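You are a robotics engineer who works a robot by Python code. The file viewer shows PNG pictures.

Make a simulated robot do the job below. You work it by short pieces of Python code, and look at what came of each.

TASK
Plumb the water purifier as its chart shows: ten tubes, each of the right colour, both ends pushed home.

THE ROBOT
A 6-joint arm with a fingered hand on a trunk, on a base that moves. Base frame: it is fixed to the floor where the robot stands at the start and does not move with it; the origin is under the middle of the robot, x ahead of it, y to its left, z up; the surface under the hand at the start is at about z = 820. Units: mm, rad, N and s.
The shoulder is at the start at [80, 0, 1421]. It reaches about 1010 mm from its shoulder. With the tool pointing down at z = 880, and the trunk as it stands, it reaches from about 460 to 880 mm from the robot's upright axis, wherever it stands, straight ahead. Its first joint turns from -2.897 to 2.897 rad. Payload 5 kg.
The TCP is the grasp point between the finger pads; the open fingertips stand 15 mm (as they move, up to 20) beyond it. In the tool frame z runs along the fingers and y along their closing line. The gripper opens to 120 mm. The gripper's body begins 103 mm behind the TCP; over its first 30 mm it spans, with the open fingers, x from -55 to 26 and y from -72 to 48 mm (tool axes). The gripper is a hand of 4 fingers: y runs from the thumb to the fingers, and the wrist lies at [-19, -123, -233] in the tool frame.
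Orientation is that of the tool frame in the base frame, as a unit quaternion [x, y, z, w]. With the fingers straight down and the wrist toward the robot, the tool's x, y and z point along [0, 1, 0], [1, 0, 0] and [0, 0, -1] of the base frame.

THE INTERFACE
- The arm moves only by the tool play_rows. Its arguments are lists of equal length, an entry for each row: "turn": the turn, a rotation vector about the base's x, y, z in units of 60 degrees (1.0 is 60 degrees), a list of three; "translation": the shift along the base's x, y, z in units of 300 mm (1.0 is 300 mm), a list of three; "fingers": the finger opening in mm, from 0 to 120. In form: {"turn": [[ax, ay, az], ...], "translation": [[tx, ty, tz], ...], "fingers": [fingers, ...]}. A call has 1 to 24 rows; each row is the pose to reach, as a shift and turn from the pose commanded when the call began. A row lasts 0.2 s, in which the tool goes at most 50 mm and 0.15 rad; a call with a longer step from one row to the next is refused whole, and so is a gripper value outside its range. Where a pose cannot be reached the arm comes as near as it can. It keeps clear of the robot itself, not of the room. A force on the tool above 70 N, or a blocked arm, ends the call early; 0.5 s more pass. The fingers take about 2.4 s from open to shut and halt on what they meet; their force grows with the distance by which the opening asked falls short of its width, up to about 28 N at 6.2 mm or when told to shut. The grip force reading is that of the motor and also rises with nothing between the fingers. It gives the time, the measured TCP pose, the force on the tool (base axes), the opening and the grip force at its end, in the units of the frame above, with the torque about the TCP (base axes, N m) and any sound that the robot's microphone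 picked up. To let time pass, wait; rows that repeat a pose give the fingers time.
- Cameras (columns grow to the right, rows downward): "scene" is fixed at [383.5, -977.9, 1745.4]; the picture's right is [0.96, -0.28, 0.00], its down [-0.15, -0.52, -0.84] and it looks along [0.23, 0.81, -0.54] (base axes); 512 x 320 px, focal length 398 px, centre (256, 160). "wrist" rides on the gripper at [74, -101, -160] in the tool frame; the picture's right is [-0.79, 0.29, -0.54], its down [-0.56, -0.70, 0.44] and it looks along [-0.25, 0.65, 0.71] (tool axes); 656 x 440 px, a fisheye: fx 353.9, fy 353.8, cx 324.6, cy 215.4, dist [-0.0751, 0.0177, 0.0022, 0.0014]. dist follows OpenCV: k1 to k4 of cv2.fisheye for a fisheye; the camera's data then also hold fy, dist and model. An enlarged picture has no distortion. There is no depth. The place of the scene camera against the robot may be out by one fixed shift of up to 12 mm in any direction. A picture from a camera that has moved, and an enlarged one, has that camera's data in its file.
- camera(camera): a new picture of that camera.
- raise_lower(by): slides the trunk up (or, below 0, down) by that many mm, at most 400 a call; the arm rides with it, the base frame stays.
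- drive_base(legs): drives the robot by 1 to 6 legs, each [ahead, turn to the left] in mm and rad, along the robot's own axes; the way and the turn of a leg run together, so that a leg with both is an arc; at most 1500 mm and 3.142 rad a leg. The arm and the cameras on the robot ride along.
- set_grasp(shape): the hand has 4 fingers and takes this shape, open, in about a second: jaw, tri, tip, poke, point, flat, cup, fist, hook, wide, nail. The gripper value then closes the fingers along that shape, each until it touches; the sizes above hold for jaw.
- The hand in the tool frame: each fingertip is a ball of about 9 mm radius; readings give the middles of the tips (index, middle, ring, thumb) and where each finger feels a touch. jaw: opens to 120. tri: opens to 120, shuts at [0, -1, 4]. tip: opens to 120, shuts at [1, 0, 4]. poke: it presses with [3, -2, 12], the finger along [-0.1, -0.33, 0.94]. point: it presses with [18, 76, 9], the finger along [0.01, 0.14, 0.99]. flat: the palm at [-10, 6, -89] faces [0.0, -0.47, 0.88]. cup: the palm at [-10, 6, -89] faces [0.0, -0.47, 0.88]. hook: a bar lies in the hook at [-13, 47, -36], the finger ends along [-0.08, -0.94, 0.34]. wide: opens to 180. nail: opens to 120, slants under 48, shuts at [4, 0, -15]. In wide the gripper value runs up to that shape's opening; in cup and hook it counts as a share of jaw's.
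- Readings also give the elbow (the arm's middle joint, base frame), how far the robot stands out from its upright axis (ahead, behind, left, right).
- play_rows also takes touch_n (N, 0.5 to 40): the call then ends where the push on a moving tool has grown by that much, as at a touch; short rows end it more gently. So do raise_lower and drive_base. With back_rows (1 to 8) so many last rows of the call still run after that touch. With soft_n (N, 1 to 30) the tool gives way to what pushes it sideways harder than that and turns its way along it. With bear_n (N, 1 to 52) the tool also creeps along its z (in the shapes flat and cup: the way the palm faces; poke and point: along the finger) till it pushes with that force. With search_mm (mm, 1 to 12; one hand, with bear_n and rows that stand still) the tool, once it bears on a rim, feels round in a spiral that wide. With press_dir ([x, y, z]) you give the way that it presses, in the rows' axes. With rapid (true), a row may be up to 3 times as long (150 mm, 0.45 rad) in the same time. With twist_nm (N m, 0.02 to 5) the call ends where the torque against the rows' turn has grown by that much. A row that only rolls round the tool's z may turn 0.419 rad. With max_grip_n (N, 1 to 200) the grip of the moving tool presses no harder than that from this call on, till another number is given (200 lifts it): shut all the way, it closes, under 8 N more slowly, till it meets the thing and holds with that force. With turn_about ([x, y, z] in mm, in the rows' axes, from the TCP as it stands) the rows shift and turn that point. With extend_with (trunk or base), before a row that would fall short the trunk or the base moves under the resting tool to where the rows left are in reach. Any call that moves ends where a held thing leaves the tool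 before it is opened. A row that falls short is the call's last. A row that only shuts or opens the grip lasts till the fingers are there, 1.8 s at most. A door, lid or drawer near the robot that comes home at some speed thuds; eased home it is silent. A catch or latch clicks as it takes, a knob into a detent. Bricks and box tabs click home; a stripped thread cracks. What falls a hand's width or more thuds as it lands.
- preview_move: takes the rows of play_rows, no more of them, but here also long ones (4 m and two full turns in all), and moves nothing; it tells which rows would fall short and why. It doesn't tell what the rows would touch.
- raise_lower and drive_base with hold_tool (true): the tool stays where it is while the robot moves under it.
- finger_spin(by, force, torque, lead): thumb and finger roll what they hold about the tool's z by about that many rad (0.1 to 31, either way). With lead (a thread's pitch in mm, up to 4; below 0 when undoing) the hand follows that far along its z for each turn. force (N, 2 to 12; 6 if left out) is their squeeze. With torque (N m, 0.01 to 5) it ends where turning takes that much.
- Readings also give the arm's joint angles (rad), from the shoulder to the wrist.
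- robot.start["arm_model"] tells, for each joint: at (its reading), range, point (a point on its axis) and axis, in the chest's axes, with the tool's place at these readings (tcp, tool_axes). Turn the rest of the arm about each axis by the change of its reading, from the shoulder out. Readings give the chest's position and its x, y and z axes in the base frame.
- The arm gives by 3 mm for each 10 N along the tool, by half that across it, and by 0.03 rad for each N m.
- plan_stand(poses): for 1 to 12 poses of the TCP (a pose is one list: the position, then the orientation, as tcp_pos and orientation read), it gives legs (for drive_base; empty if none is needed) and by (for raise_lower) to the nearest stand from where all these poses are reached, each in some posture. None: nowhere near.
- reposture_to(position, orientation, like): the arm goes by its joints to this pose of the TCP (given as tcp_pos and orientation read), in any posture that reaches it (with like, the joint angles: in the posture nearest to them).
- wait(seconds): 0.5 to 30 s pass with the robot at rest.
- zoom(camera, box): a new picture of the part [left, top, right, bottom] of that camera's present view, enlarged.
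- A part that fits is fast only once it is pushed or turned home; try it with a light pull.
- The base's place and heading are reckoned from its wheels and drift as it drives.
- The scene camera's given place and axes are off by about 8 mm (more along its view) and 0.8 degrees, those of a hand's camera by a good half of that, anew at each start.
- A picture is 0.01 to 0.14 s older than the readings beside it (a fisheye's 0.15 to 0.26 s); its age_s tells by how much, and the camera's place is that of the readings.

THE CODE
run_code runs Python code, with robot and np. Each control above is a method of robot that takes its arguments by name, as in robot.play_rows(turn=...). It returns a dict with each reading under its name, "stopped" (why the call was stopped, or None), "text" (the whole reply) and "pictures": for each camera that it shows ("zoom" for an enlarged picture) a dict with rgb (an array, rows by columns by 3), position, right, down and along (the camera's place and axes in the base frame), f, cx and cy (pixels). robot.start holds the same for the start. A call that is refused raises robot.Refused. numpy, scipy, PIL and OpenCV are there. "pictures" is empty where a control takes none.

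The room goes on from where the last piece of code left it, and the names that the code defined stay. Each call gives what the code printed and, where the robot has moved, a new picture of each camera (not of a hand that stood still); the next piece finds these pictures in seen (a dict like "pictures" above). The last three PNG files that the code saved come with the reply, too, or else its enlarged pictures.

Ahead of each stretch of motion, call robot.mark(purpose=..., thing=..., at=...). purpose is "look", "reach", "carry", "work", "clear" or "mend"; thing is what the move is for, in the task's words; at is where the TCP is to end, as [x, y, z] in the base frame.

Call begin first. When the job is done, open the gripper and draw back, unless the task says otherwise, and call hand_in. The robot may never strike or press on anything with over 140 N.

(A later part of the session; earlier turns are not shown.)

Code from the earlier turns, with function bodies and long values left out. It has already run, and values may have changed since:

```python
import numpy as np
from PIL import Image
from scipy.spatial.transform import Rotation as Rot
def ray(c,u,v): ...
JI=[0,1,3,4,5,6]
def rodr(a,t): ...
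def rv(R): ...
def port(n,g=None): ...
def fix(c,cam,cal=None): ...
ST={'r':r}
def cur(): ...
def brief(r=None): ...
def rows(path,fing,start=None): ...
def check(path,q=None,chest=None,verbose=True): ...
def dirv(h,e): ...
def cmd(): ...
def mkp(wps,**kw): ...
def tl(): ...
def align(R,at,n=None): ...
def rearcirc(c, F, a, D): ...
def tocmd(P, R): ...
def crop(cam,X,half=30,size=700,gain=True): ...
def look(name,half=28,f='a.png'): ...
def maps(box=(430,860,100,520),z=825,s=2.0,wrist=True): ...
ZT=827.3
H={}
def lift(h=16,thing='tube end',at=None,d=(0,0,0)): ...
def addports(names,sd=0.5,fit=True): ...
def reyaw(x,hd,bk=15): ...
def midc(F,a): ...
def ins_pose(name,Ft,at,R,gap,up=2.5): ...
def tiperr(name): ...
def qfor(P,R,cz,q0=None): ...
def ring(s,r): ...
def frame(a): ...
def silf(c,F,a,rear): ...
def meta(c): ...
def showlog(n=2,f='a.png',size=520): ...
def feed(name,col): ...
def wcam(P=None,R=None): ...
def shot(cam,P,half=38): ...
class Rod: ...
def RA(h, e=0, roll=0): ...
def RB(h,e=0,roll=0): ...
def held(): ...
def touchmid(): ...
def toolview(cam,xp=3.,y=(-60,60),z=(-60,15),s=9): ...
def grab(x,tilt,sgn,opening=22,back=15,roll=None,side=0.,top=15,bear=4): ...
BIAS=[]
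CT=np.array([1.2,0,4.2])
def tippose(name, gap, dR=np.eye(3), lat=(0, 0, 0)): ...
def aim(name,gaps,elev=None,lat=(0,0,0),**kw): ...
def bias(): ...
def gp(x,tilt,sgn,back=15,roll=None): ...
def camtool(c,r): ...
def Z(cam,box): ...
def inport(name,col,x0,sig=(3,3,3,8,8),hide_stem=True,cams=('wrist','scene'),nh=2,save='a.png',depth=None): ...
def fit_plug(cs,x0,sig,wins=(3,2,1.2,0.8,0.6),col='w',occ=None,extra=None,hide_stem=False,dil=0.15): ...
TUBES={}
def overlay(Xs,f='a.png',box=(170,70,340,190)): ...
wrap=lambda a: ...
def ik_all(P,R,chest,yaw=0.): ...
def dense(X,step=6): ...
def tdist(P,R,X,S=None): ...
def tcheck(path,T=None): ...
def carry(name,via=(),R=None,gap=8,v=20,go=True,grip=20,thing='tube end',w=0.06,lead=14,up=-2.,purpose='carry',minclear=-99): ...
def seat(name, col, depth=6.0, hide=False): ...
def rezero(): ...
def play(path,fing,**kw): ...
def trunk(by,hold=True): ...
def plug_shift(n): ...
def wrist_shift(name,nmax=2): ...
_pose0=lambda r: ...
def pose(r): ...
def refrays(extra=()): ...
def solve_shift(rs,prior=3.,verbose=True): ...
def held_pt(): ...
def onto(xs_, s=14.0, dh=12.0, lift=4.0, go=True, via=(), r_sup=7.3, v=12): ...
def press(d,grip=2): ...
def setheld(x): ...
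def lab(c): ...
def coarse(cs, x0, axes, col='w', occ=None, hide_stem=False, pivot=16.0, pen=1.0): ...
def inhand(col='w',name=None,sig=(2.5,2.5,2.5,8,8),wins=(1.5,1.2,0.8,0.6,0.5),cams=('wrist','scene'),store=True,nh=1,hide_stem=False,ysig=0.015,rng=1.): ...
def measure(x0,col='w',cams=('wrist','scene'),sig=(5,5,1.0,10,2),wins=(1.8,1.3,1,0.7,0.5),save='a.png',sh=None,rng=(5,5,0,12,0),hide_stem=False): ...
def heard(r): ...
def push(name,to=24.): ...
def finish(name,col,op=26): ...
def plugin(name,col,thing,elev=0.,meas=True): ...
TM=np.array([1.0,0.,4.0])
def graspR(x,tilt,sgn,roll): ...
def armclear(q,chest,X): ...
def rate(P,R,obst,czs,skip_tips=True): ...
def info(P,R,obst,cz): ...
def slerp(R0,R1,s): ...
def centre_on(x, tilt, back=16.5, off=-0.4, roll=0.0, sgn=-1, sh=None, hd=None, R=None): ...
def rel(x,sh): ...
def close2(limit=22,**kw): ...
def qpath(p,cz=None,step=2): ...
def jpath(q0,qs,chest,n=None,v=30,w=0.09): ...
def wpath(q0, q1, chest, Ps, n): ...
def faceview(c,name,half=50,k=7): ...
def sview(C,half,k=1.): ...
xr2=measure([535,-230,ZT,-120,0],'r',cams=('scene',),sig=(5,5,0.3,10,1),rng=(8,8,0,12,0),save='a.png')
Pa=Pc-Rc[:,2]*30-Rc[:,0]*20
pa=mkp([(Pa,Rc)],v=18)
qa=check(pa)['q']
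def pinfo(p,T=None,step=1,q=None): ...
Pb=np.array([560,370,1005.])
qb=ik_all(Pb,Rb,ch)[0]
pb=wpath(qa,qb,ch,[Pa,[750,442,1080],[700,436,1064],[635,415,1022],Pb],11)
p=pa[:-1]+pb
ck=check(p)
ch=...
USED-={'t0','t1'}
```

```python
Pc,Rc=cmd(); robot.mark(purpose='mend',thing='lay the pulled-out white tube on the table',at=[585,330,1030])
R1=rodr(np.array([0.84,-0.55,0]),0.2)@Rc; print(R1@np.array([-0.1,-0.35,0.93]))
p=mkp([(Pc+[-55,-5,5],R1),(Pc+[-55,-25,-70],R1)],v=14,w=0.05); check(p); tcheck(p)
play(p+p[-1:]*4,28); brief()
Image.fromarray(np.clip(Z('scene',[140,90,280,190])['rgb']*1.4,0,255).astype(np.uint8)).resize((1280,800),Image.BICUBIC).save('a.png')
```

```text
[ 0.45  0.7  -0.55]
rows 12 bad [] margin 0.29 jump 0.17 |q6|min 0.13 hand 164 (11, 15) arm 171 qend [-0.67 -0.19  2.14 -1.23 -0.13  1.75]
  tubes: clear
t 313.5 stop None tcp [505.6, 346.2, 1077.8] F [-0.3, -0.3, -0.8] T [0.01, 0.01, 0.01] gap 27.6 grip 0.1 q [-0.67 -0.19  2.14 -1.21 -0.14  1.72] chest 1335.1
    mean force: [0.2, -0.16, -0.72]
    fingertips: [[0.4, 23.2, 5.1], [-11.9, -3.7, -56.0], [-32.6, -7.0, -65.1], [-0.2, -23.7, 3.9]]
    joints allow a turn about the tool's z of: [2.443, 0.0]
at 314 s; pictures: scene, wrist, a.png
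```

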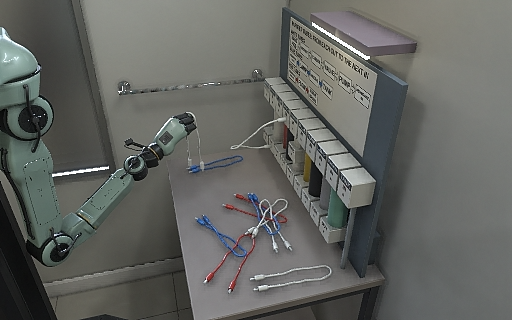

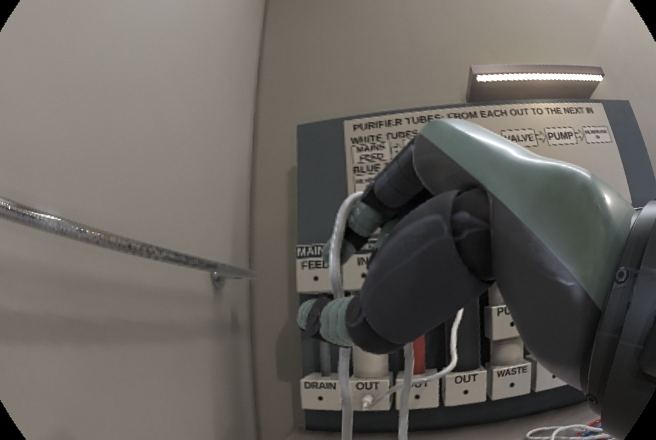

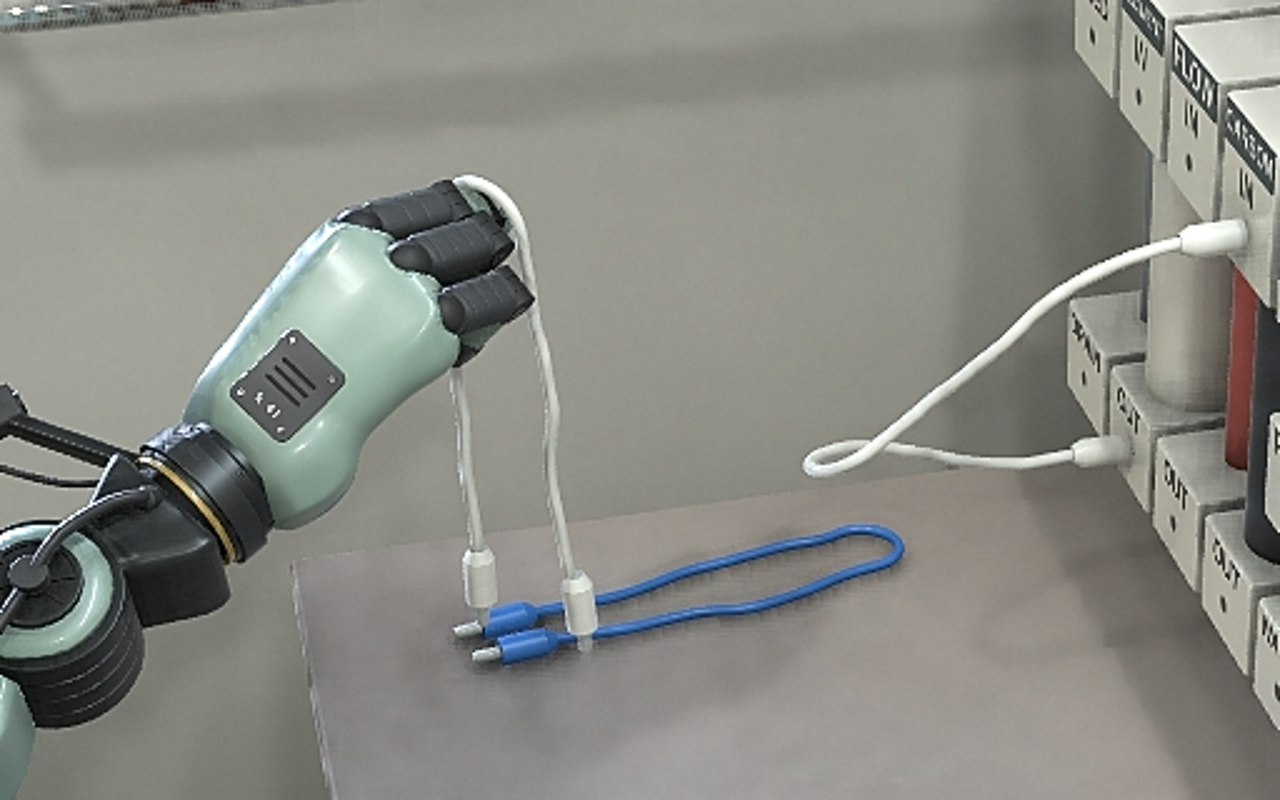

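```python
Pc,Rc=cmd(); Rz=lambda d:Rot.from_euler('z',d,degrees=True).as_matrix(); Ry=lambda d:Rot.from_euler('y',d,degrees=True).as_matrix()
U0=np.array([5,44,-22.]); print('U',Pc+Rc@U0)
c=fix(Z('scene',[140,90,280,190]),'scene')
for u,v in ((483,625),(586,652)):
    o,d=ray(c,u/2.5,v/2.5); Uw=Pc+Rc@U0; n=np.array([0.54,0.84,0]); t=((Uw+15*n-o)@n)/(d@n); print(o+t*d)
R2=Rz(-52)@Rc; foot=np.array([630,335,822.]); L=262; wps=[(foot+[-25,0,L+22]-R2@U0,R2),(foot+[-25,0,L-6]-R2@U0,R2,0.7)]
for ang,pit in ((70,3),(55,8),(40,14),(27,24)):
    Rk=Ry(pit)@R2; wps.append((foot+(L-8)*np.array([-np.cos(np.radians(ang)),-0.05*np.cos(np.radians(ang)),np.sin(np.radians(ang))])-Rk@U0,Rk))
p=mkp(wps,v=18,w=0.08); check(p); pinfo(p,step=2)
```

```text
U [ 512.11  323.33 1120.73]
[502.32 347.43 878.02]
[548.62 317.67 873.31]
rows 31 bad [] margin 0.25 jump 0.12 |q6|min 0.16 hand 71 (30, 3) arm 111 qend [-1.41  0.05  1.66 -1.53 -1.76  1.86]
0  [ 509.  345. 1076.] [-0.68 -0.18  2.13 -1.32 -0.16  1.83] arm 171 env 164 
2  [ 526.  346. 1074.] [-0.77 -0.14  2.08 -1.53 -0.36  1.96] arm 171 env 164 
4  [ 545.  348. 1072.] [-0.84 -0.07  2.01 -1.62 -0.58  1.97] arm 167 env 161 
6  [ 565.  349. 1069.] [-0.9   0.01  1.91 -1.69 -0.78  1.97] arm 161 env 155 
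8  [ 584.  351. 1066.] [-0.93  0.11  1.79 -1.75 -0.96  1.97] arm 153 env 146 
10  [ 603.  352. 1064.] [-0.95  0.22  1.64 -1.81 -1.14  1.97] arm 142 env 135 
12  [ 617.  353. 1055.] [-0.96  0.3   1.49 -1.85 -1.26  2.  ] arm 128 env 121 
14  [ 612.  353. 1034.] [-0.97  0.29  1.45 -1.86 -1.29  2.05] arm 111 env 104 
16  [ 581.  351. 1024.] [-1.02  0.24  1.51 -1.84 -1.34  2.01] arm 122 env 115 
18  [ 547.  349. 1012.] [-1.08  0.19  1.57 -1.82 -1.4   1.97] arm 140 env 133 
20  [516. 347. 997.] [-1.15  0.15  1.61 -1.79 -1.46  1.93] arm 160 env 139 
22  [485. 346. 979.] [-1.21  0.12  1.63 -1.75 -1.53  1.91] arm 181 env 125 
24  [458. 345. 957.] [-1.28  0.09  1.64 -1.72 -1.6   1.9 ] arm 200 env 105 
26  [433. 343. 933.] [-1.34  0.07  1.64 -1.66 -1.67  1.89] arm 207 env 85 
28  [410. 343. 906.] [-1.39  0.06  1.65 -1.58 -1.73  1.87] arm 208 env 63 
30  [398. 342. 892.] [-1.41  0.05  1.66 -1.53 -1.76  1.86] arm 209 env 54
at 315 s; pictures: 953_zoom.png
```

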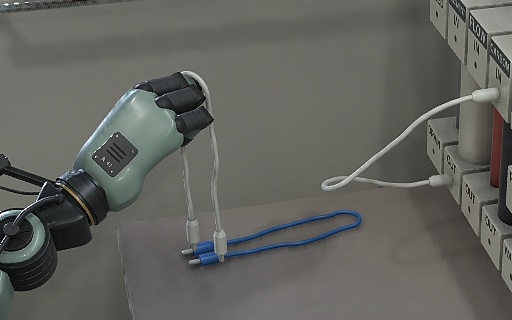

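```python
L=248; wps=[(foot+[-18,-5,L+20]-R2@U0,R2),(foot+[-22,-5,L-10]-R2@U0,R2,0.6)]
p=mkp(wps,v=18,w=0.08); check(p); tcheck(p)
robot.mark(purpose='mend',thing='lay the pulled-out white tube on the table',at=p[-1][0].round().tolist())
play(p+p[-1:],28); brief()
Image.fromarray(np.clip(Z('scene',[140,90,280,190])['rgb']*1.4,0,255).astype(np.uint8)).resize((1280,800),Image.BICUBIC).save('a.png')
wps=[]
for ang,pit in ((70,3),(55,8),(40,14),(28,24)):
    Rk=Ry(pit)@R2; wps.append((foot+(L-8)*np.array([-np.cos(np.radians(ang)),-0.05*np.cos(np.radians(ang)),np.sin(np.radians(ang))])-Rk@U0,Rk))
p2=mkp(wps,v=18,w=0.08); print(len(p2),robot.preview_move(**rows(p2,[28]*len(p2),start=cmd()))['text'])
```

```text
rows 16 bad [] margin 0.44 jump 0.14 |q6|min 0.16 hand 83 (15, 15) arm 90 qend [-0.95  0.29  1.39 -1.88 -1.29  2.12]
  tubes: clear
t 318.4 stop None tcp [620.0, 349.0, 1017.4] F [-1.1, -0.2, -1.1] T [-0.01, -0.03, -0.02] gap 27.4 grip 0.0 q [-0.95  0.29  1.39 -1.89 -1.29  2.12] chest 1335.1
    fingertips: [[0.4, 23.2, 5.1], [-11.9, -3.7, -56.0], [-32.6, -7.0, -65.1], [-0.2, -23.7, 3.9]]
    joints allow a turn about the tool's z of: [1.396, -1.222]
16 every row is in reach
fingertips at the last pose, as now bent (base frame): [[427.0, 332.0, 904.0], [360.0, 336.0, 916.0], [344.0, 321.0, 910.0], [403.0, 355.0, 871.0]]
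at 319 s; pictures: scene, wrist, a.png
```

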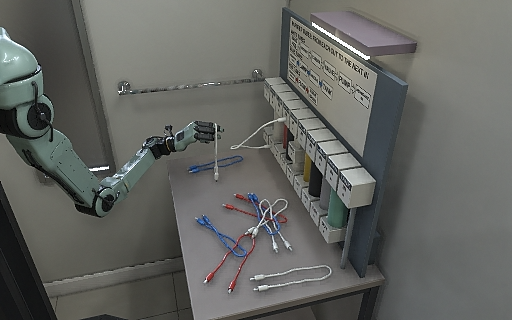

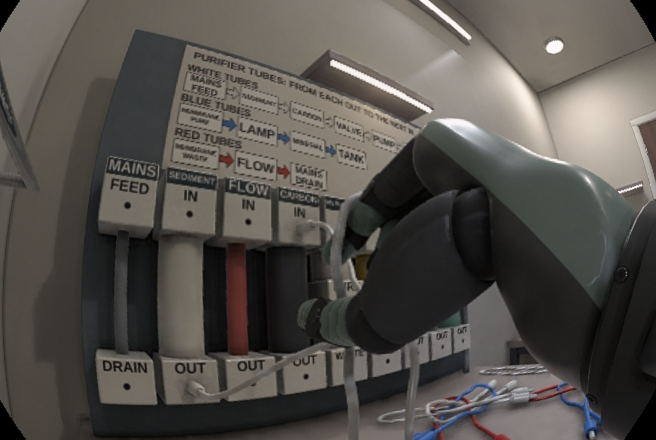

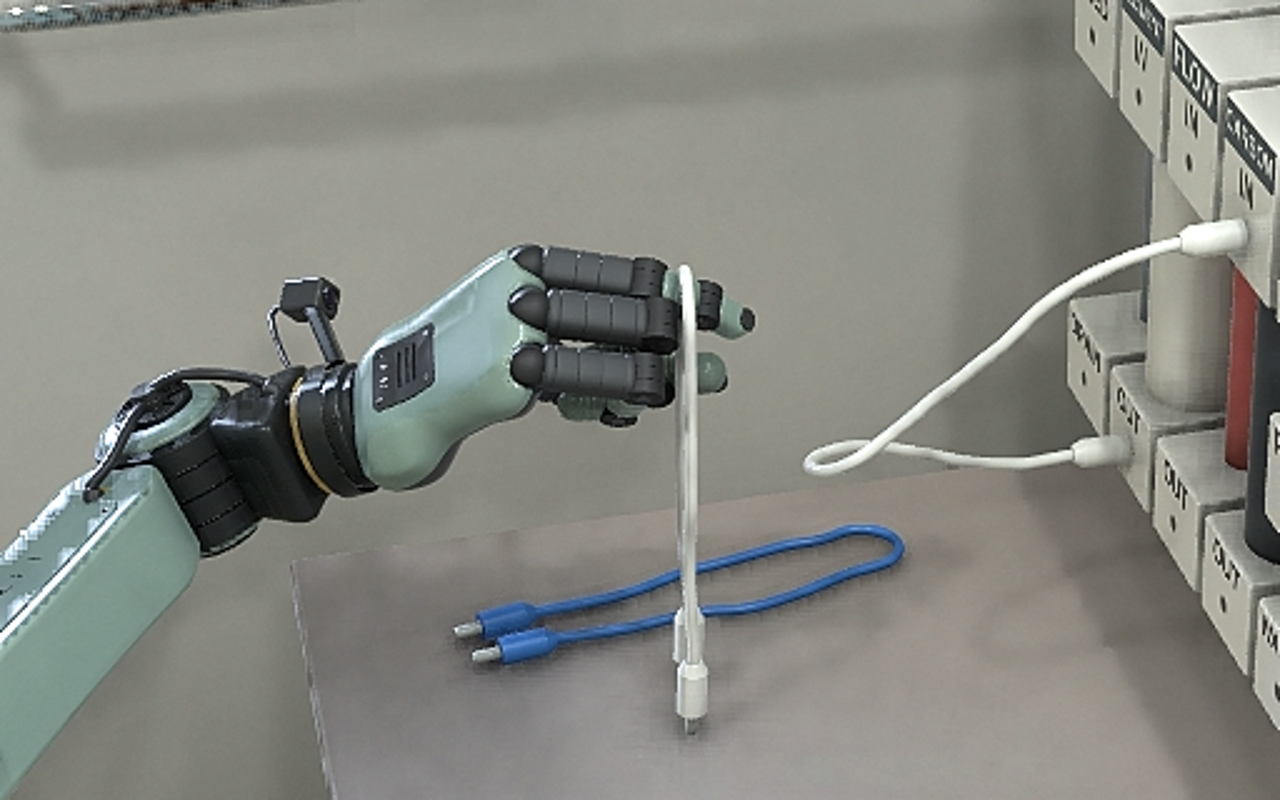

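```python
c=fix(Z('scene',[140,90,280,190]),'scene'); o,d=ray(c,691/2.5,732/2.5); f1=o+d*(821-o[2])/d[2]; print(f1)
rs=refrays(); s=solve_shift(rs,3.); SHLOG=[(cur(),s,len(rs))]
foot=np.array([f1[0]+4,330,822.]); Pc,Rc=cmd(); Uw=Pc+Rc@U0; L=np.linalg.norm(Uw-foot); print(L)
wps=[]
for ang,pit in ((72,3),(56,8),(40,14),(26,24)):
    Rk=Ry(pit)@R2; wps.append((foot+(L-2)*np.array([-np.cos(np.radians(ang)),0.0,np.sin(np.radians(ang))])-Rk@U0,Rk))
p2=mkp(wps,v=18,w=0.08); check(p2)
robot.mark(purpose='mend',thing='lay the pulled-out white tube on the table',at=p2[-1][0].round().tolist())
play(p2+p2[-1:],28); brief()
Image.fromarray(np.clip(Z('scene',[110,110,250,210])['rgb']*1.4,0,255).astype(np.uint8)).resize((1280,800),Image.BICUBIC).save('a.png')
```

```text
[597.33 310.19 821.  ]
 shift [1.53 0.73 0.28] sd [0.79 0.35 0.27] [('t0', 0.2), ('t1', 0.1), ('t2', 0.1), ('t3', 0.1), ('b0', 0.2), ('b1', 0.4), ('b3', 0.1)]
238.09333745086056
rows 18 bad [] margin 0.21 jump 0.04 |q6|min 1.30 hand 73 (15, 3) arm 91 qend [-1.45  0.06  1.61 -1.53 -1.8   1.9 ]
t 322.4 stop None tcp [384.4, 348.9, 881.4] F [0.7, 1.2, 0.2] T [0.02, 0.0, 0.0] gap 27.5 grip 0.0 q [-1.45  0.06  1.61 -1.53 -1.8   1.9 ] chest 1335.1
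    fingertips: [[0.4, 23.2, 5.1], [-11.9, -3.7, -56.0], [-32.6, -7.0, -65.1], [-0.2, -23.7, 3.9]]
    joints allow a turn about the tool's z of: [0.349, -3.491]
at 322 s; pictures: scene, wrist, a.png
```

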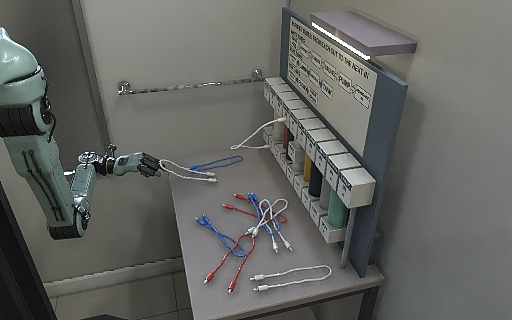

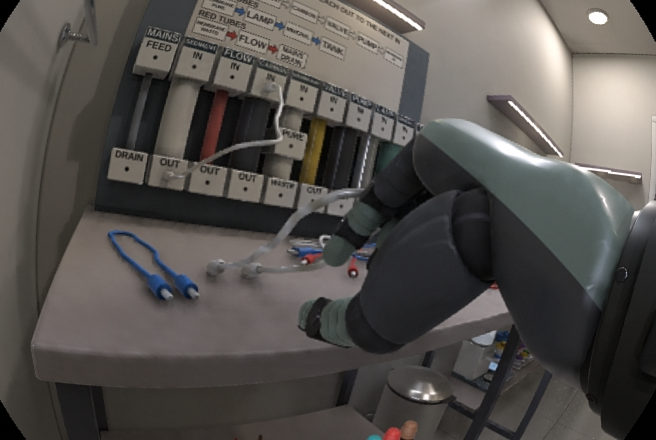

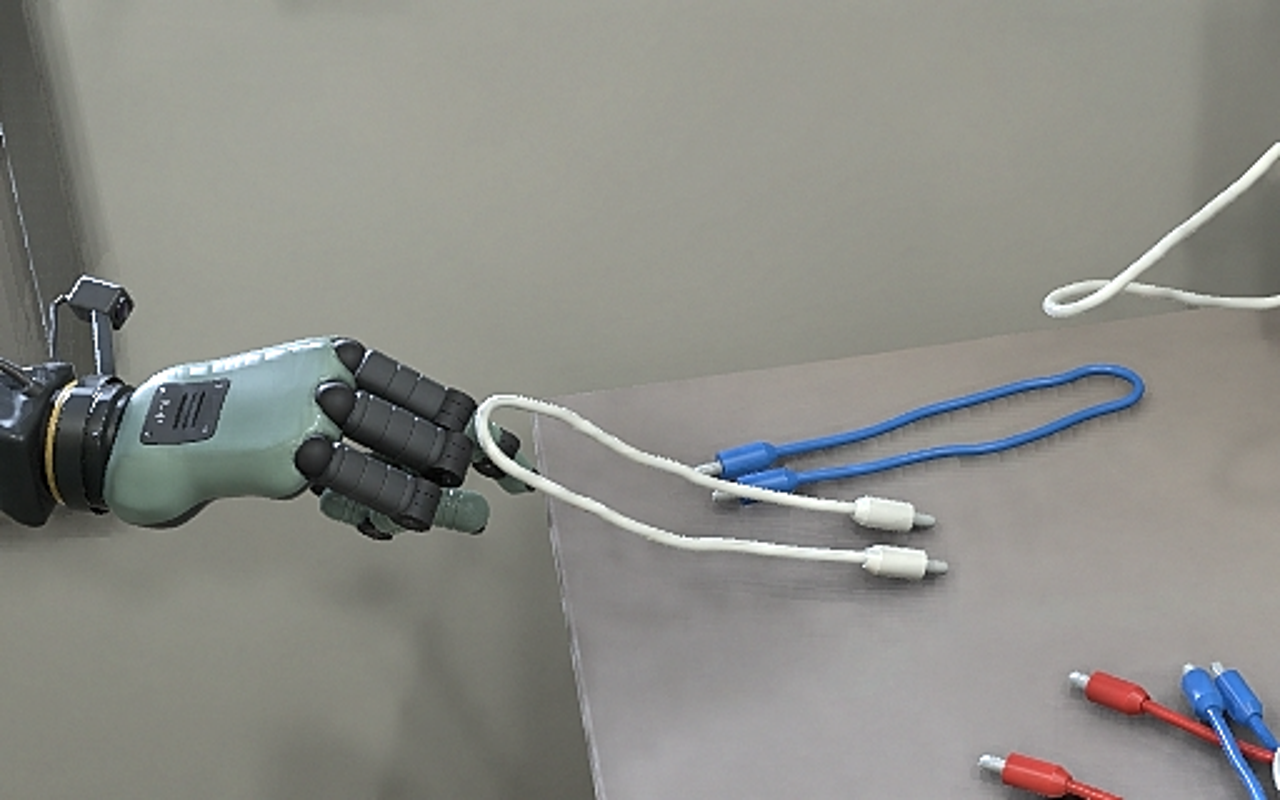

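```python
Pc,Rc=cmd(); R3=Rz(10)@Ry(6)@Rc
p=mkp([(Pc+[-12,5,-45],R3),(Pc+[-55,25,-55],R3)],v=16,w=0.08); check(p); print(robot.preview_move(**rows(p,[24]*len(p),start=cmd()))['text'])
robot.mark(purpose='clear',thing='white tube',at=p[-1][0].round().tolist())
play(p+p[-1:]*2,24); brief(); maps((330,760,230,480),826,2.0,wrist=False)
```

```text
rows 8 bad [] margin 0.22 jump 0.05 |q6|min 1.67 hand 54 (3, 0) arm 206 qend [-1.58  0.01  1.58 -1.41 -1.76  1.96]
every row is in reach
fingertips at the last pose, as now bent (base frame): [[346.0, 365.0, 838.0], [281.0, 359.0, 857.0], [268.0, 341.0, 853.0], [315.0, 384.0, 808.0]]
t 324.9 stop None tcp [328.0, 373.8, 826.2] F [-0.8, -0.9, -0.5] T [0.0, -0.02, 0.02] gap 26.5 grip 0.1 q [-1.59  0.02  1.58 -1.42 -1.77  1.96] chest 1335.1
    mean force: [-0.12, 0.22, -0.53]
    fingertips: [[1.2, 20.7, 5.0], [-11.4, -4.5, -54.6], [-32.3, -7.6, -66.3], [-0.4, -22.4, 3.5]]
    joints allow a turn about the tool's z of: [0.524, -3.665]
at 325 s; pictures: scene, wrist, map.png
```

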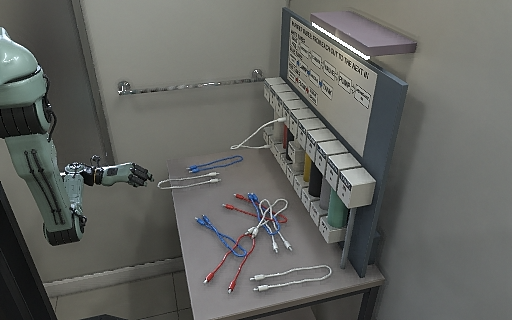

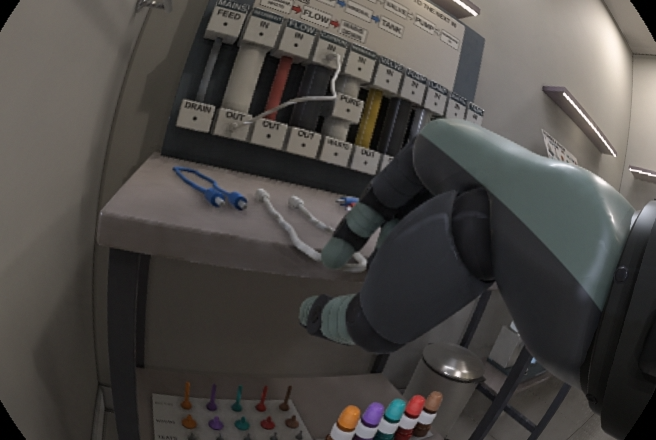

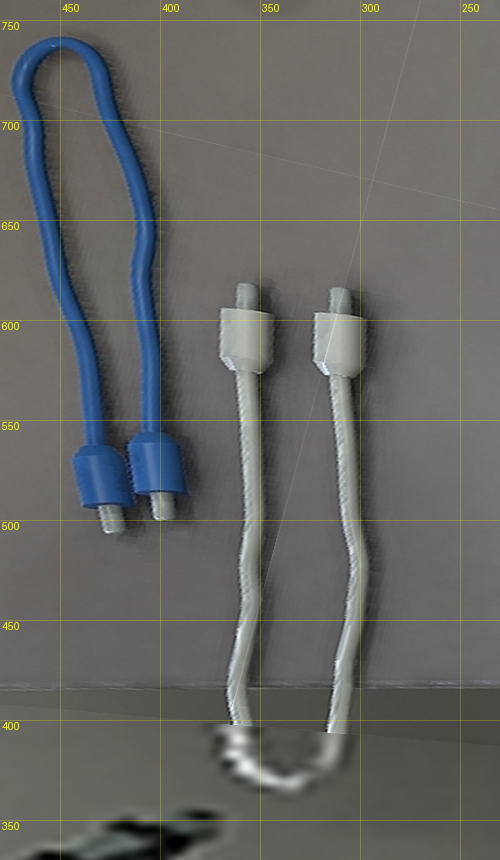

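```python
xa=measure([602,310,ZT,0,0],'w',cams=('scene',),sig=(5,5,0.3,10,1),save=None)
xb=measure([604,357,ZT,0,0],'w',cams=('scene',),sig=(5,5,0.3,10,1),save=None)
TUBES['BL']=np.array([(500,399,828),(543,404,828),(600,407,824),(650,409,824),(715,428,824),(738,448,824),(720,470,824),(660,460,824),(590,436,824),(537,432,828),(493,424,828)],float)
Pg,Rg=gp(xa,51,-1,15.5); Pc,Rc=cmd(); ch=np.array(ST['r']['chest position']); q0=np.array(ST['r']['joint angles'])
P1=Pg+[-25,0,60]; q1=ik_all(P1,Rg,ch)[0]; print(q0[JI],q1[JI])
pa=mkp([(Pc+[0,0,70],Rc)],v=35)[:2]; qa=check(pa,verbose=False)['q']
p=pa+wpath(qa,q1,ch,[pa[-1][0],[350,370,985],[450,340,1010],[530,315,975],P1],19)
p+=mkp([(Pg+[0,0,15],Rg,0.5)],v=30,start=p[-1]); check(p); pinfo(p,step=2)
st=np.array([(np.linalg.norm(b[0]-a[0]),np.linalg.norm(rv(b[1]@a[1].T))) for a,b in zip([cmd()]+p[:-1],p)]); print(st.max(0))
```

```text
plug [602.01 308.29 827.29  -0.44  -0.21] [(0.97, 109)] sd [0.1  0.42 0.3  0.9  0.64]
plug [604.19 354.72 827.29  -1.43   0.11] [(0.97, 109)] sd [0.09 0.43 0.3  0.89 0.61]
[-1.59  0.02  1.58 -1.42 -1.77  1.96] [-0.53 -0.    2.04  0.26 -1.   -1.35]
rows 27 bad [] margin 0.16 jump 0.21 |q6|min 0.87 hand 21 (26, 0) arm 123 qend [-0.5   0.02  1.88  0.32 -0.87 -1.44]
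0  [328. 373. 835.] [-1.58  0.01  1.62 -1.42 -1.76  1.93] arm 221 env 71 
2  [330. 373. 872.] [-1.56 -0.01  1.79 -1.38 -1.75  1.76] arm 226 env 86 
4  [336. 372. 906.] [-1.5  -0.04  2.02 -1.24 -1.69  1.5 ] arm 217 env 105 
6  [344. 371. 949.] [-1.42 -0.05  2.23 -1.06 -1.61  1.16] arm 237 env 137 
8  [363. 366. 988.] [-1.29 -0.05  2.38 -0.86 -1.51  0.77] arm 271 env 163 
10  [ 413.  351. 1001.] [-1.08 -0.02  2.41 -0.64 -1.41  0.36] arm 283 env 160 
12  [ 463.  336. 1004.] [-0.9   0.01  2.38 -0.42 -1.31 -0.06] arm 263 env 163 
14  [509. 322. 984.] [-0.75  0.03  2.3  -0.21 -1.21 -0.47] arm 239 env 146 
16  [537. 313. 953.] [-0.64  0.03  2.21 -0.02 -1.12 -0.83] arm 214 env 117 
18  [550. 310. 916.] [-0.57  0.01  2.11  0.14 -1.05 -1.13] arm 188 env 82 
20  [559. 308. 889.] [-0.53 -0.    2.04  0.26 -1.   -1.35] arm 166 env 57 
22  [565. 308. 878.] [-0.52  0.    2.    0.27 -0.97 -1.37] arm 155 env 46 
24  [577. 308. 855.] [-0.5   0.01  1.92  0.3  -0.9  -1.41] arm 133 env 23 
26  [584. 308. 844.] [-0.5   0.02  1.88  0.32 -0.87 -1.44] arm 123 env 12 
[27.34  0.16]
at 325 s; pictures: 986_zoom.png, 987_zoom.png
```

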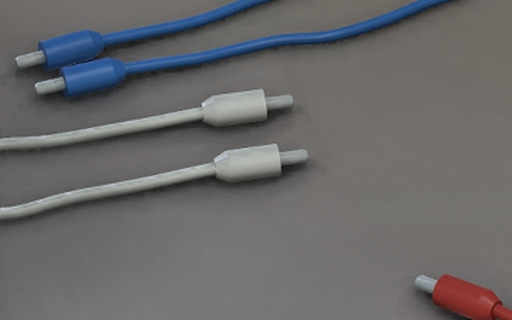

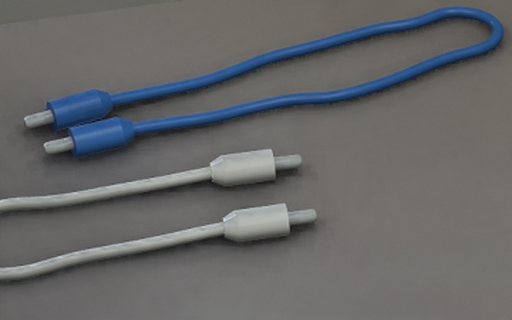

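```python
def subdiv(path,start):
    out=[]; P0,R0=start
    for P,R in path:
        n=int(np.ceil(max(np.linalg.norm(P-P0)/48,np.linalg.norm(rv(R@R0.T))/0.146,1e-6)))
        out+=[(P0+(P-P0)*k/n,slerp(R0,R,k/n)) for k in range(1,n+1)]; P0,R0=P,R
    return out
def go(path,fing,settle=1,**kw):
    p=subdiv(path,cmd()); return play(p+p[-1:]*settle,fing,**kw)
def pinch(x,tilt,sgn=-1,back=15.5,opening=22,top=11):
    ok=grab(x,tilt,sgn,opening,back=back,top=top)
    if ok:
        P,R=cur(); H['dR']=np.eye(3); H['b']=np.zeros(3); H['back']=float((H['Ft']-CT)@H['at'])
    return ok
def onto(xs_,s=13.,dh=0.,lift=4.,go_=True,via=(),v=12,up=20,thing='tube end',limit=10):
    # lift the held sleeve and lay it on top of the lying sleeve xs_
    S=xs_[:3]-s*dirv(xs_[3],xs_[4])+[0,0,14.6]; Pc,Rc=cmd(); Rt=align(H['dR']@Rc,H['at'],dirv(xs_[3]+dh,-1))
    Pt=S-Rt@held_pt()-H['b']; Rn=H['dR'].T@Rt
    w=[(Pc+[0,0,up],Rc,0.7)] if up else []
    p=mkp(w+list(via)+[(Pt+[0,0,lift],Rn),(Pt+[0,0,-0.8],Rn,0.3)],v=v,w=0.07); ck=check(p); tcheck(p)
    if go_ and ck['ok']:
        robot.mark(purpose='work',thing='seat the '+thing+' deeper in the pinch',at=(Pt+H['b']).round().tolist()); r=play(p+p[-1:]*2,0,max_grip_n=limit); print(' on twin',r.get('mean force'),r['stopped']); return held()
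p=pa+wpath(qa,q1,ch,[pa[-1][0],[350,370,985],[450,340,1010],[530,315,975],P1],21); p+=mkp([(Pg+[0,0,15],Rg,0.5)],v=30,start=p[-1])
robot.mark(purpose='reach',thing='white tube end for SEDIMENT IN',at=Pg.round().tolist())
go(p,22,settle=2,max_grip_n=5); brief()
x=measure(xa,'w',sig=(5,5,0.5,10,1),rng=(3,3,0,4,0))
if np.linalg.norm(x[:2]-xa[:2])<3 and pinch(np.r_[(x[:2]+xa[:2])/2,ZT,xa[3],0],51):
    if onto(xb,thing='white tube end'): inhand('w'); showlog(1,'b.png')
```

```text
t 331.7 stop None tcp [583.1, 310.6, 845.4] F [0.4, -0.3, -0.5] T [0.01, 0.01, 0.05] gap 21.5 grip 0.0 q [-0.5   0.02  1.88  0.32 -0.87 -1.44] chest 1335.1
    mean force: [0.44, 0.54, -0.02]
    fingertips: [[1.8, 19.9, 4.5], [-10.9, -3.5, -57.0], [-32.3, -7.6, -66.3], [0.2, -21.1, 2.8]]
    joints allow a turn about the tool's z of: [0.524, -2.269]
plug [602.08 307.75 827.81  -1.52   0.19] [(0.8, 71), (0.87, 47)] sd [0.12 0.22 0.15 0.42 0.31]
down stopped in row 7: [582.1, 307.5, 832.4] [0.3, 0.2, 2.4]
  tips (fwd,left,up) [-17.56  19.36   1.57 -16.76 -21.5    2.59] touch [None, array([ -9.01, -26.31,  -8.7 ])]
  tips (fwd,left,up) [-16.74  13.85   1.41 -17.08 -15.76   3.43] touch [array([-14.16,  10.95,  -3.33]), array([-17.6 ,  -7.62,   2.64])]
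   idx [2.1, 14.3, 6.8] thb [-0.2, -15.2, 4.5] touch [4.1, 11.2, 11.7] [1.0, -7.1, 4.8] gap 4.3 grip 5.5
pinch [-17.75  -1.05   3.53]
rows 10 bad [] margin 0.67 jump 0.03 |q6|min 0.84 hand 14 (0, 0) arm 116 qend [-0.6   0.09  1.81  0.2  -0.85 -1.29]
  tubes: ['BL 21 (row 9, ball 0, [572. 406. 826.])']
 on twin [-0.14, -0.26, 3.42] None
held [609.09 356.46 842.94  -1.52   1.58] [(0.73, 44), (0.98, 57)] sh [0. 0. 0.] pinch 17.7 behind, 2.7 above, tilt 49 yaw -0.5
at 338 s; pictures: scene, wrist, a.png, b.png
```

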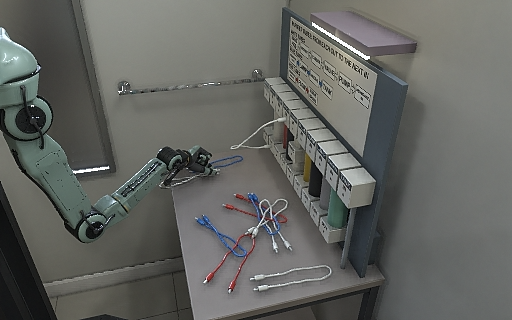

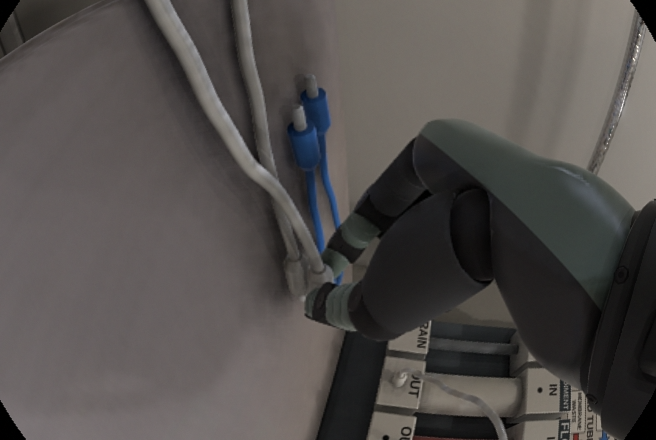

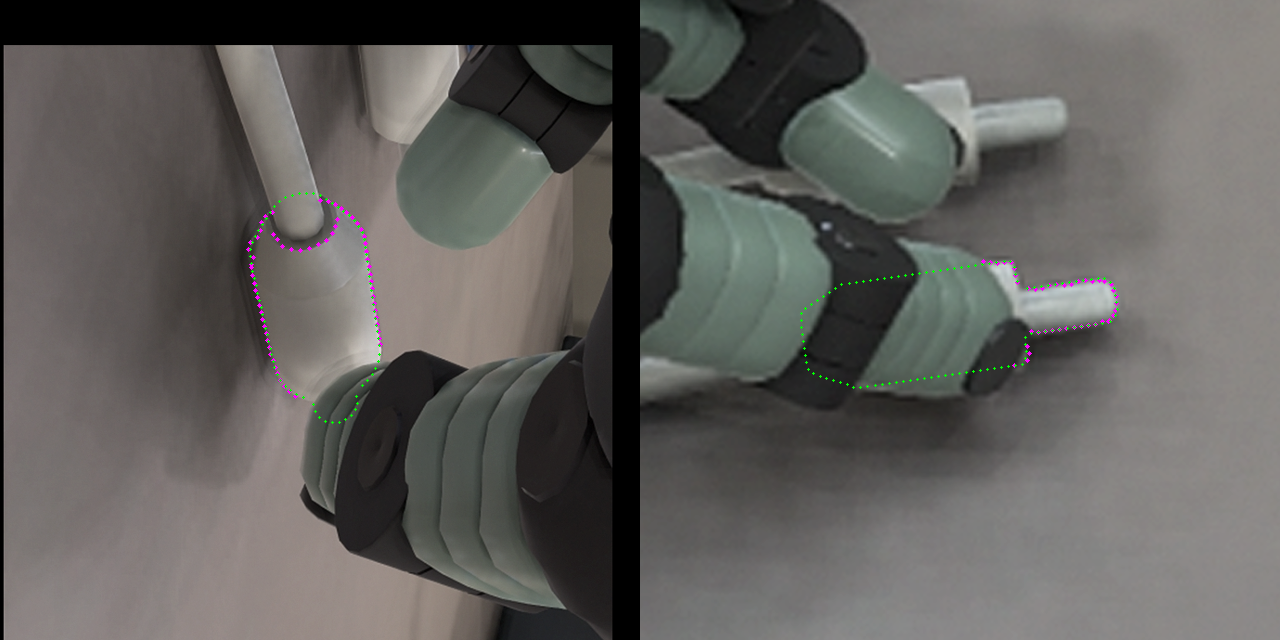

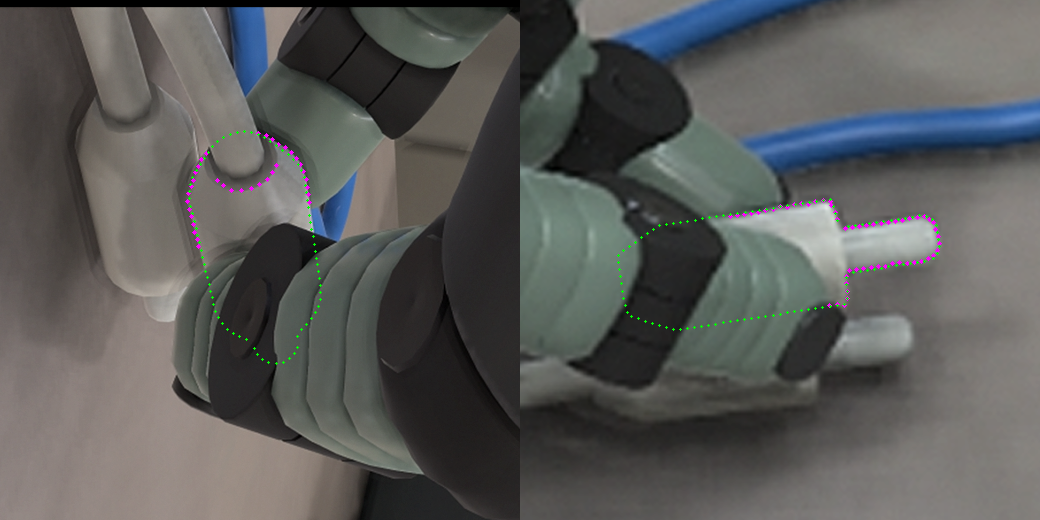

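```python
def reseat(col,tilt=56,sgn=-1,roll=0.,sink=None,limit=22,back=16.5):
    x=H['x'].copy(); F=np.array(ST['r'].get('mean force') or ST['r']['wrist_force']); Pc,Rc=cmd(); P,R=cur()
    sink=max(0,F[2])*0.6 if sink is None else sink; sh=np.zeros(3); b=P-Pc-[0,0,sink]
    xr=x.copy(); xr[4]=max(x[4],2.); a=dirv(xr[3],xr[4]); Rn=graspR(xr,tilt,sgn,roll); up=np.cross(a,Rn[:,1]); up*=np.sign(-up@Rn[:,2])
    Pn=x[:3]-(back+1)*dirv(x[3],x[4])+0.*up-Rn@TM-b
    p=mkp([(Pn,(R@Rc.T).T@Rn)],v=3,w=0.07); BIAS.clear()
    play([(Pc,Rc)]+p+p[-1:]*2,18.5); tl()
    return adjust(xr,col,tilt,sgn,roll,limit,back)
def adjust(xr,col,tilt=56,sgn=-1,roll=0.,limit=22,back=16.5,cams=('wrist','scene')):
    x=measure(xr,col,cams=cams,sig=(3,3,3,8,8),rng=(4,2,3,6,6),sh=np.zeros(3)); o=rel(x,np.zeros(3)); H['x']=x; Pc,Rc=cmd(); P,R=cur()
    if abs(o[2])>4.5 or abs(o[1])>4: print('CHECK'); return False
    a=dirv(x[3],x[4]); up=np.cross(a,R[:,1]); up*=np.sign(-up@R[:,2]); d=a*(o[0]-back)*(abs(o[0]-back)>1.2)+up*(-0.2-o[2])*(abs(o[2]+0.2)>0.5)
    if np.linalg.norm(d)>0: play([(Pc+d,Rc)]*2,18.5)
    ok=close2(limit); setheld(x)
    if ok: inhand(col,cams=cams); showlog(1,'b.png')
    return ok
reseat('w')
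```

```text
idx [1.2, 18.5, 4.7] thb [0.1, -20.1, 4.1] touch None None gap 18.4 grip 0.0
plug [606.69 358.73 841.97  12.24   6.83] [(0.15, 53), (0.97, 61)] sd [0.12 0.55 0.38 0.93 0.75]
  tips: 14.7 behind, -0.0 to +y, 0.6 above; tilt 48 yaw 14
   idx [2.2, 13.7, 4.9] thb [-0.5, -14.5, 2.6] touch [1.6, 8.2, 4.3] [1.2, -8.6, 2.9] gap 12.8 grip 9.3
held [605.65 355.97 844.18  -0.75   9.66] [(0.78, 45), (0.9, 61)] sh [ 0.03 -0.03  0.  ] pinch 15.3 behind, -0.9 above, tilt 48 yaw 1.0
at 343 s; pictures: scene, wrist, a.png, b.png
```

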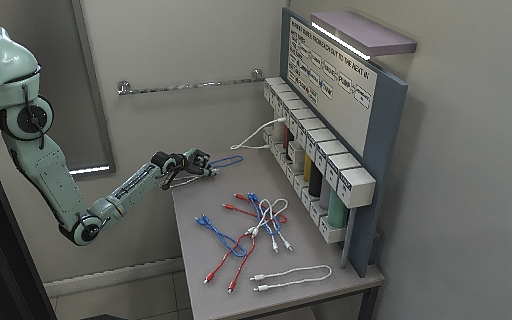

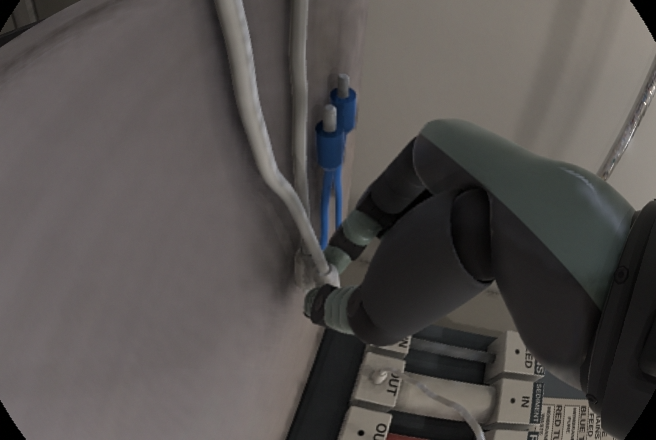

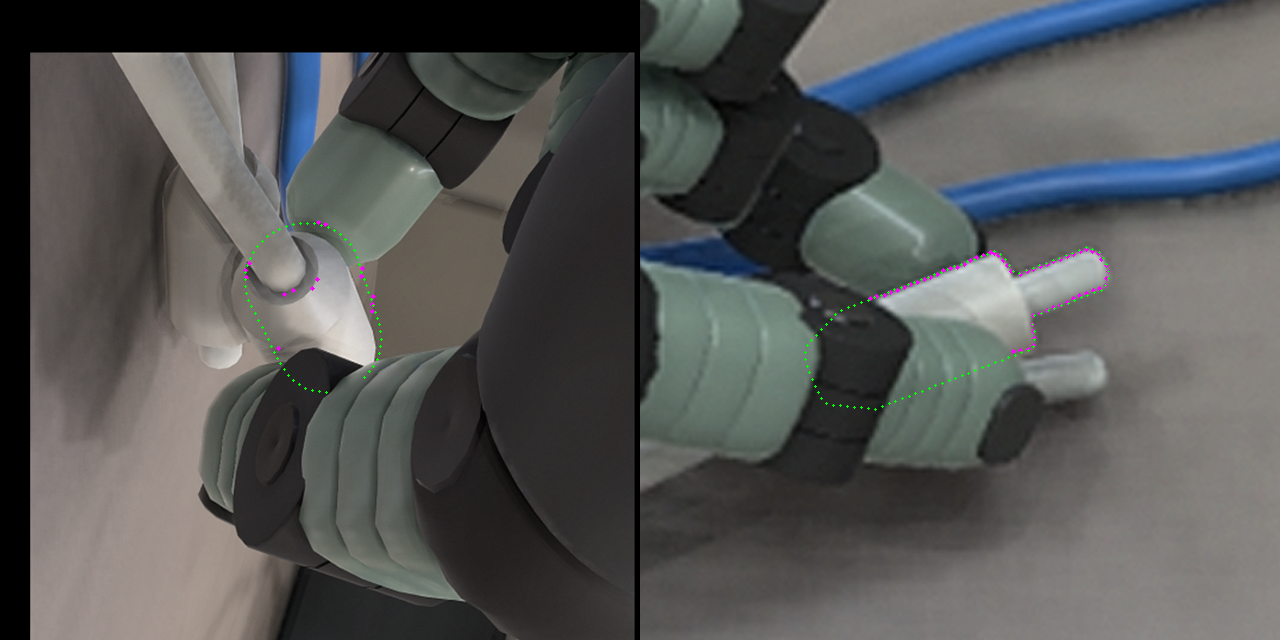

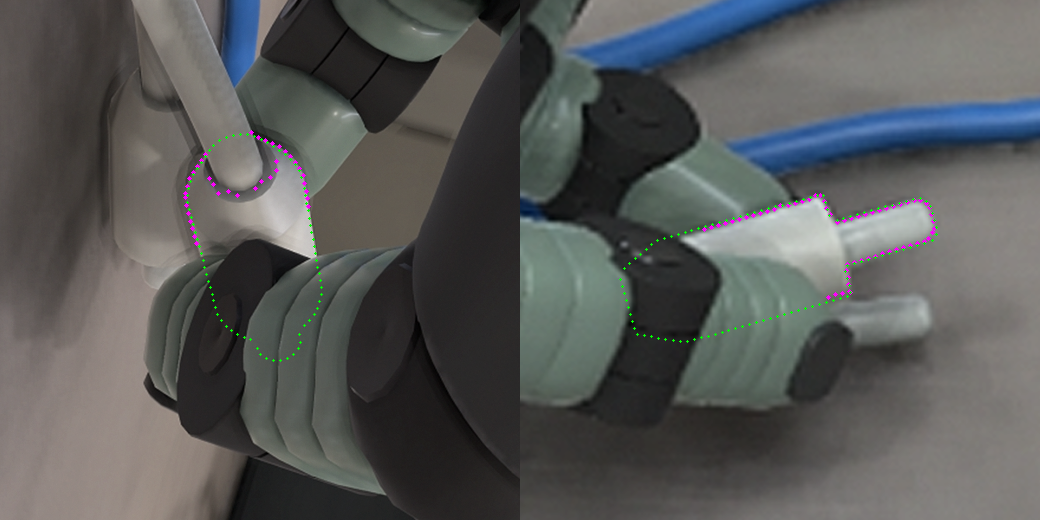

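```python
x=H['x'].copy(); xr=x.copy(); xr[3]=10.; xr[4]=9.; xr[:3]=x[:3]-15.3*dirv(x[3],x[4])+15.3*dirv(xr[3],xr[4])
Pn,Rn=centre_on(xr,53,back=16.5,off=-0.3); Pc,Rc=cmd(); print(Pn-Pc)
p=mkp([(Pn,Rn)],v=3,w=0.07); check(p)
play(p+p[-1:]*2,[0,0]+[18.5]*len(p)); tl()
adjust(xr,'w')
```

```text
[-1.4  -0.93 -0.11]
rows 5 bad [] margin 0.77 jump 0.17 |q6|min 0.68 hand 10 (4, 16) arm 95 qend [-0.54  0.02  1.78  0.5  -0.69 -1.79]
   idx [1.2, 17.4, 4.1] thb [-1.2, -19.3, 4.0] touch None None gap 16.3 grip 0.0
plug [604.61 355.76 844.5    6.48  10.51] [(0.67, 54), (0.96, 53)] sd [0.13 0.39 0.25 0.65 0.54]
  tips: 14.0 behind, 2.4 to +y, -0.5 above; tilt 51 yaw -3
   idx [2.5, 13.4, 5.6] thb [-0.3, -14.2, 2.4] touch [2.8, 8.4, 5.2] [0.7, -8.0, 3.4] gap 11.4 grip 9.8
held [603.43 358.35 844.24   8.74   9.7 ] [(0.44, 45), (0.9, 59)] sh [ 0.03 -0.03 -0.07] pinch 16.8 behind, 0.3 above, tilt 52 yaw -1.1
at 348 s; pictures: scene, wrist, a.png, b.png
```

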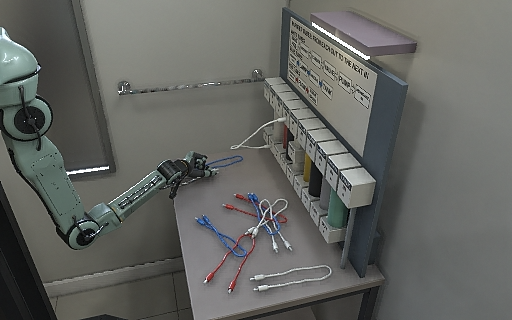

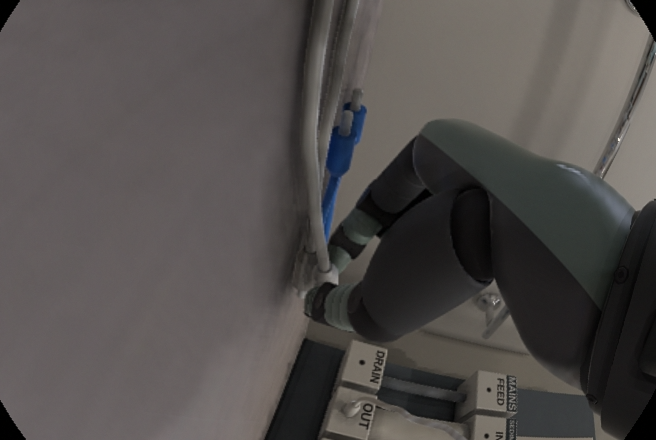

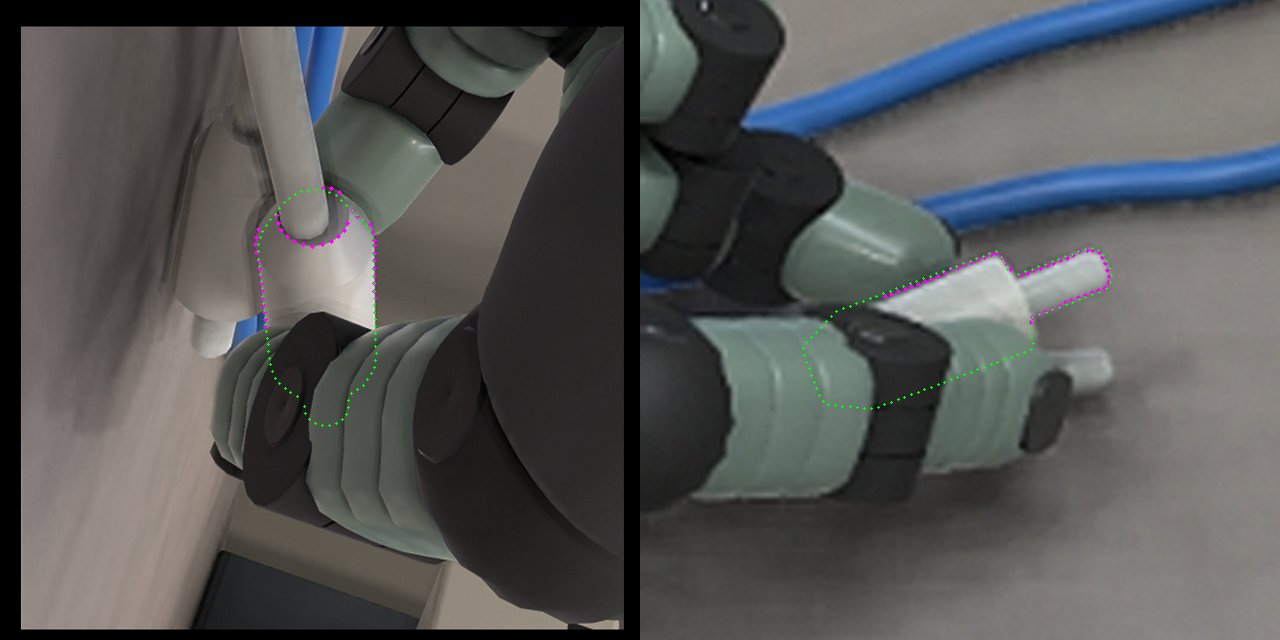

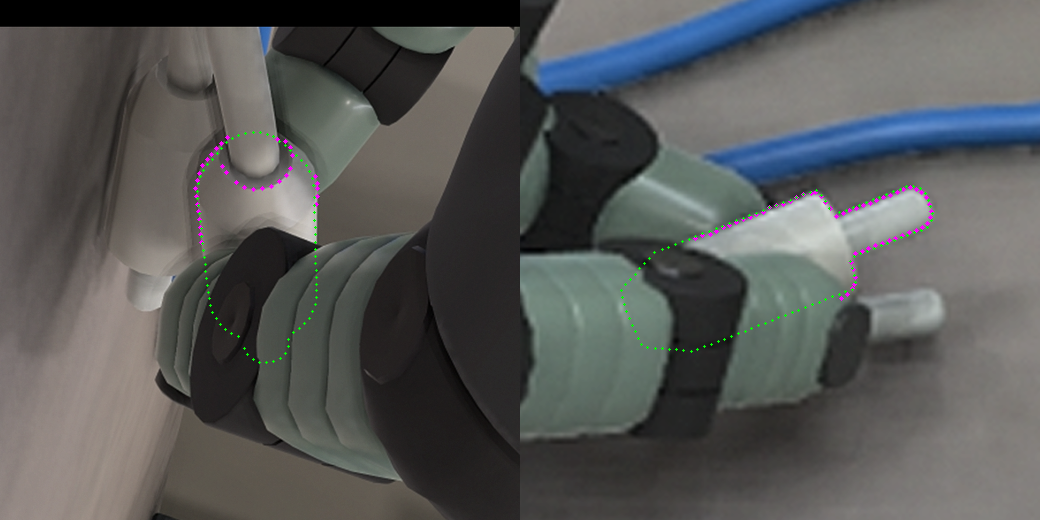

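```python
Pc,Rc=cmd(); up=H['up']
play([(Pc,Rc),(Pc-up*0.8,Rc)],15.6); tl()
play([cmd()]*3,12.3,max_grip_n=22); tl()
play([cmd()]*2,0); tl()
inhand('w'); showlog(1)
```

```text
idx [2.5, 16.7, 4.3] thb [0.3, -16.7, 4.3] touch [8.4, 12.7, 7.2] None gap 14.2 grip 0.1
   idx [2.1, 15.7, 3.8] thb [0.3, -16.7, 4.3] touch [6.5, 11.7, 6.7] [1.2, -8.0, 4.7] gap 11.7 grip 0.1
   idx [2.0, 13.7, 5.4] thb [0.5, -13.0, 2.7] touch [1.4, 9.0, 4.8] [0.8, -5.4, 3.5] gap 11.4 grip 21.9
held [602.9  360.44 844.12  10.1    7.87] [(0.74, 43), (0.93, 60)] sh [-0.55 -0.95 -0.49] pinch 16.2 behind, -0.8 above, tilt 54 yaw 0.2
at 351 s; pictures: scene, wrist, a.png
```

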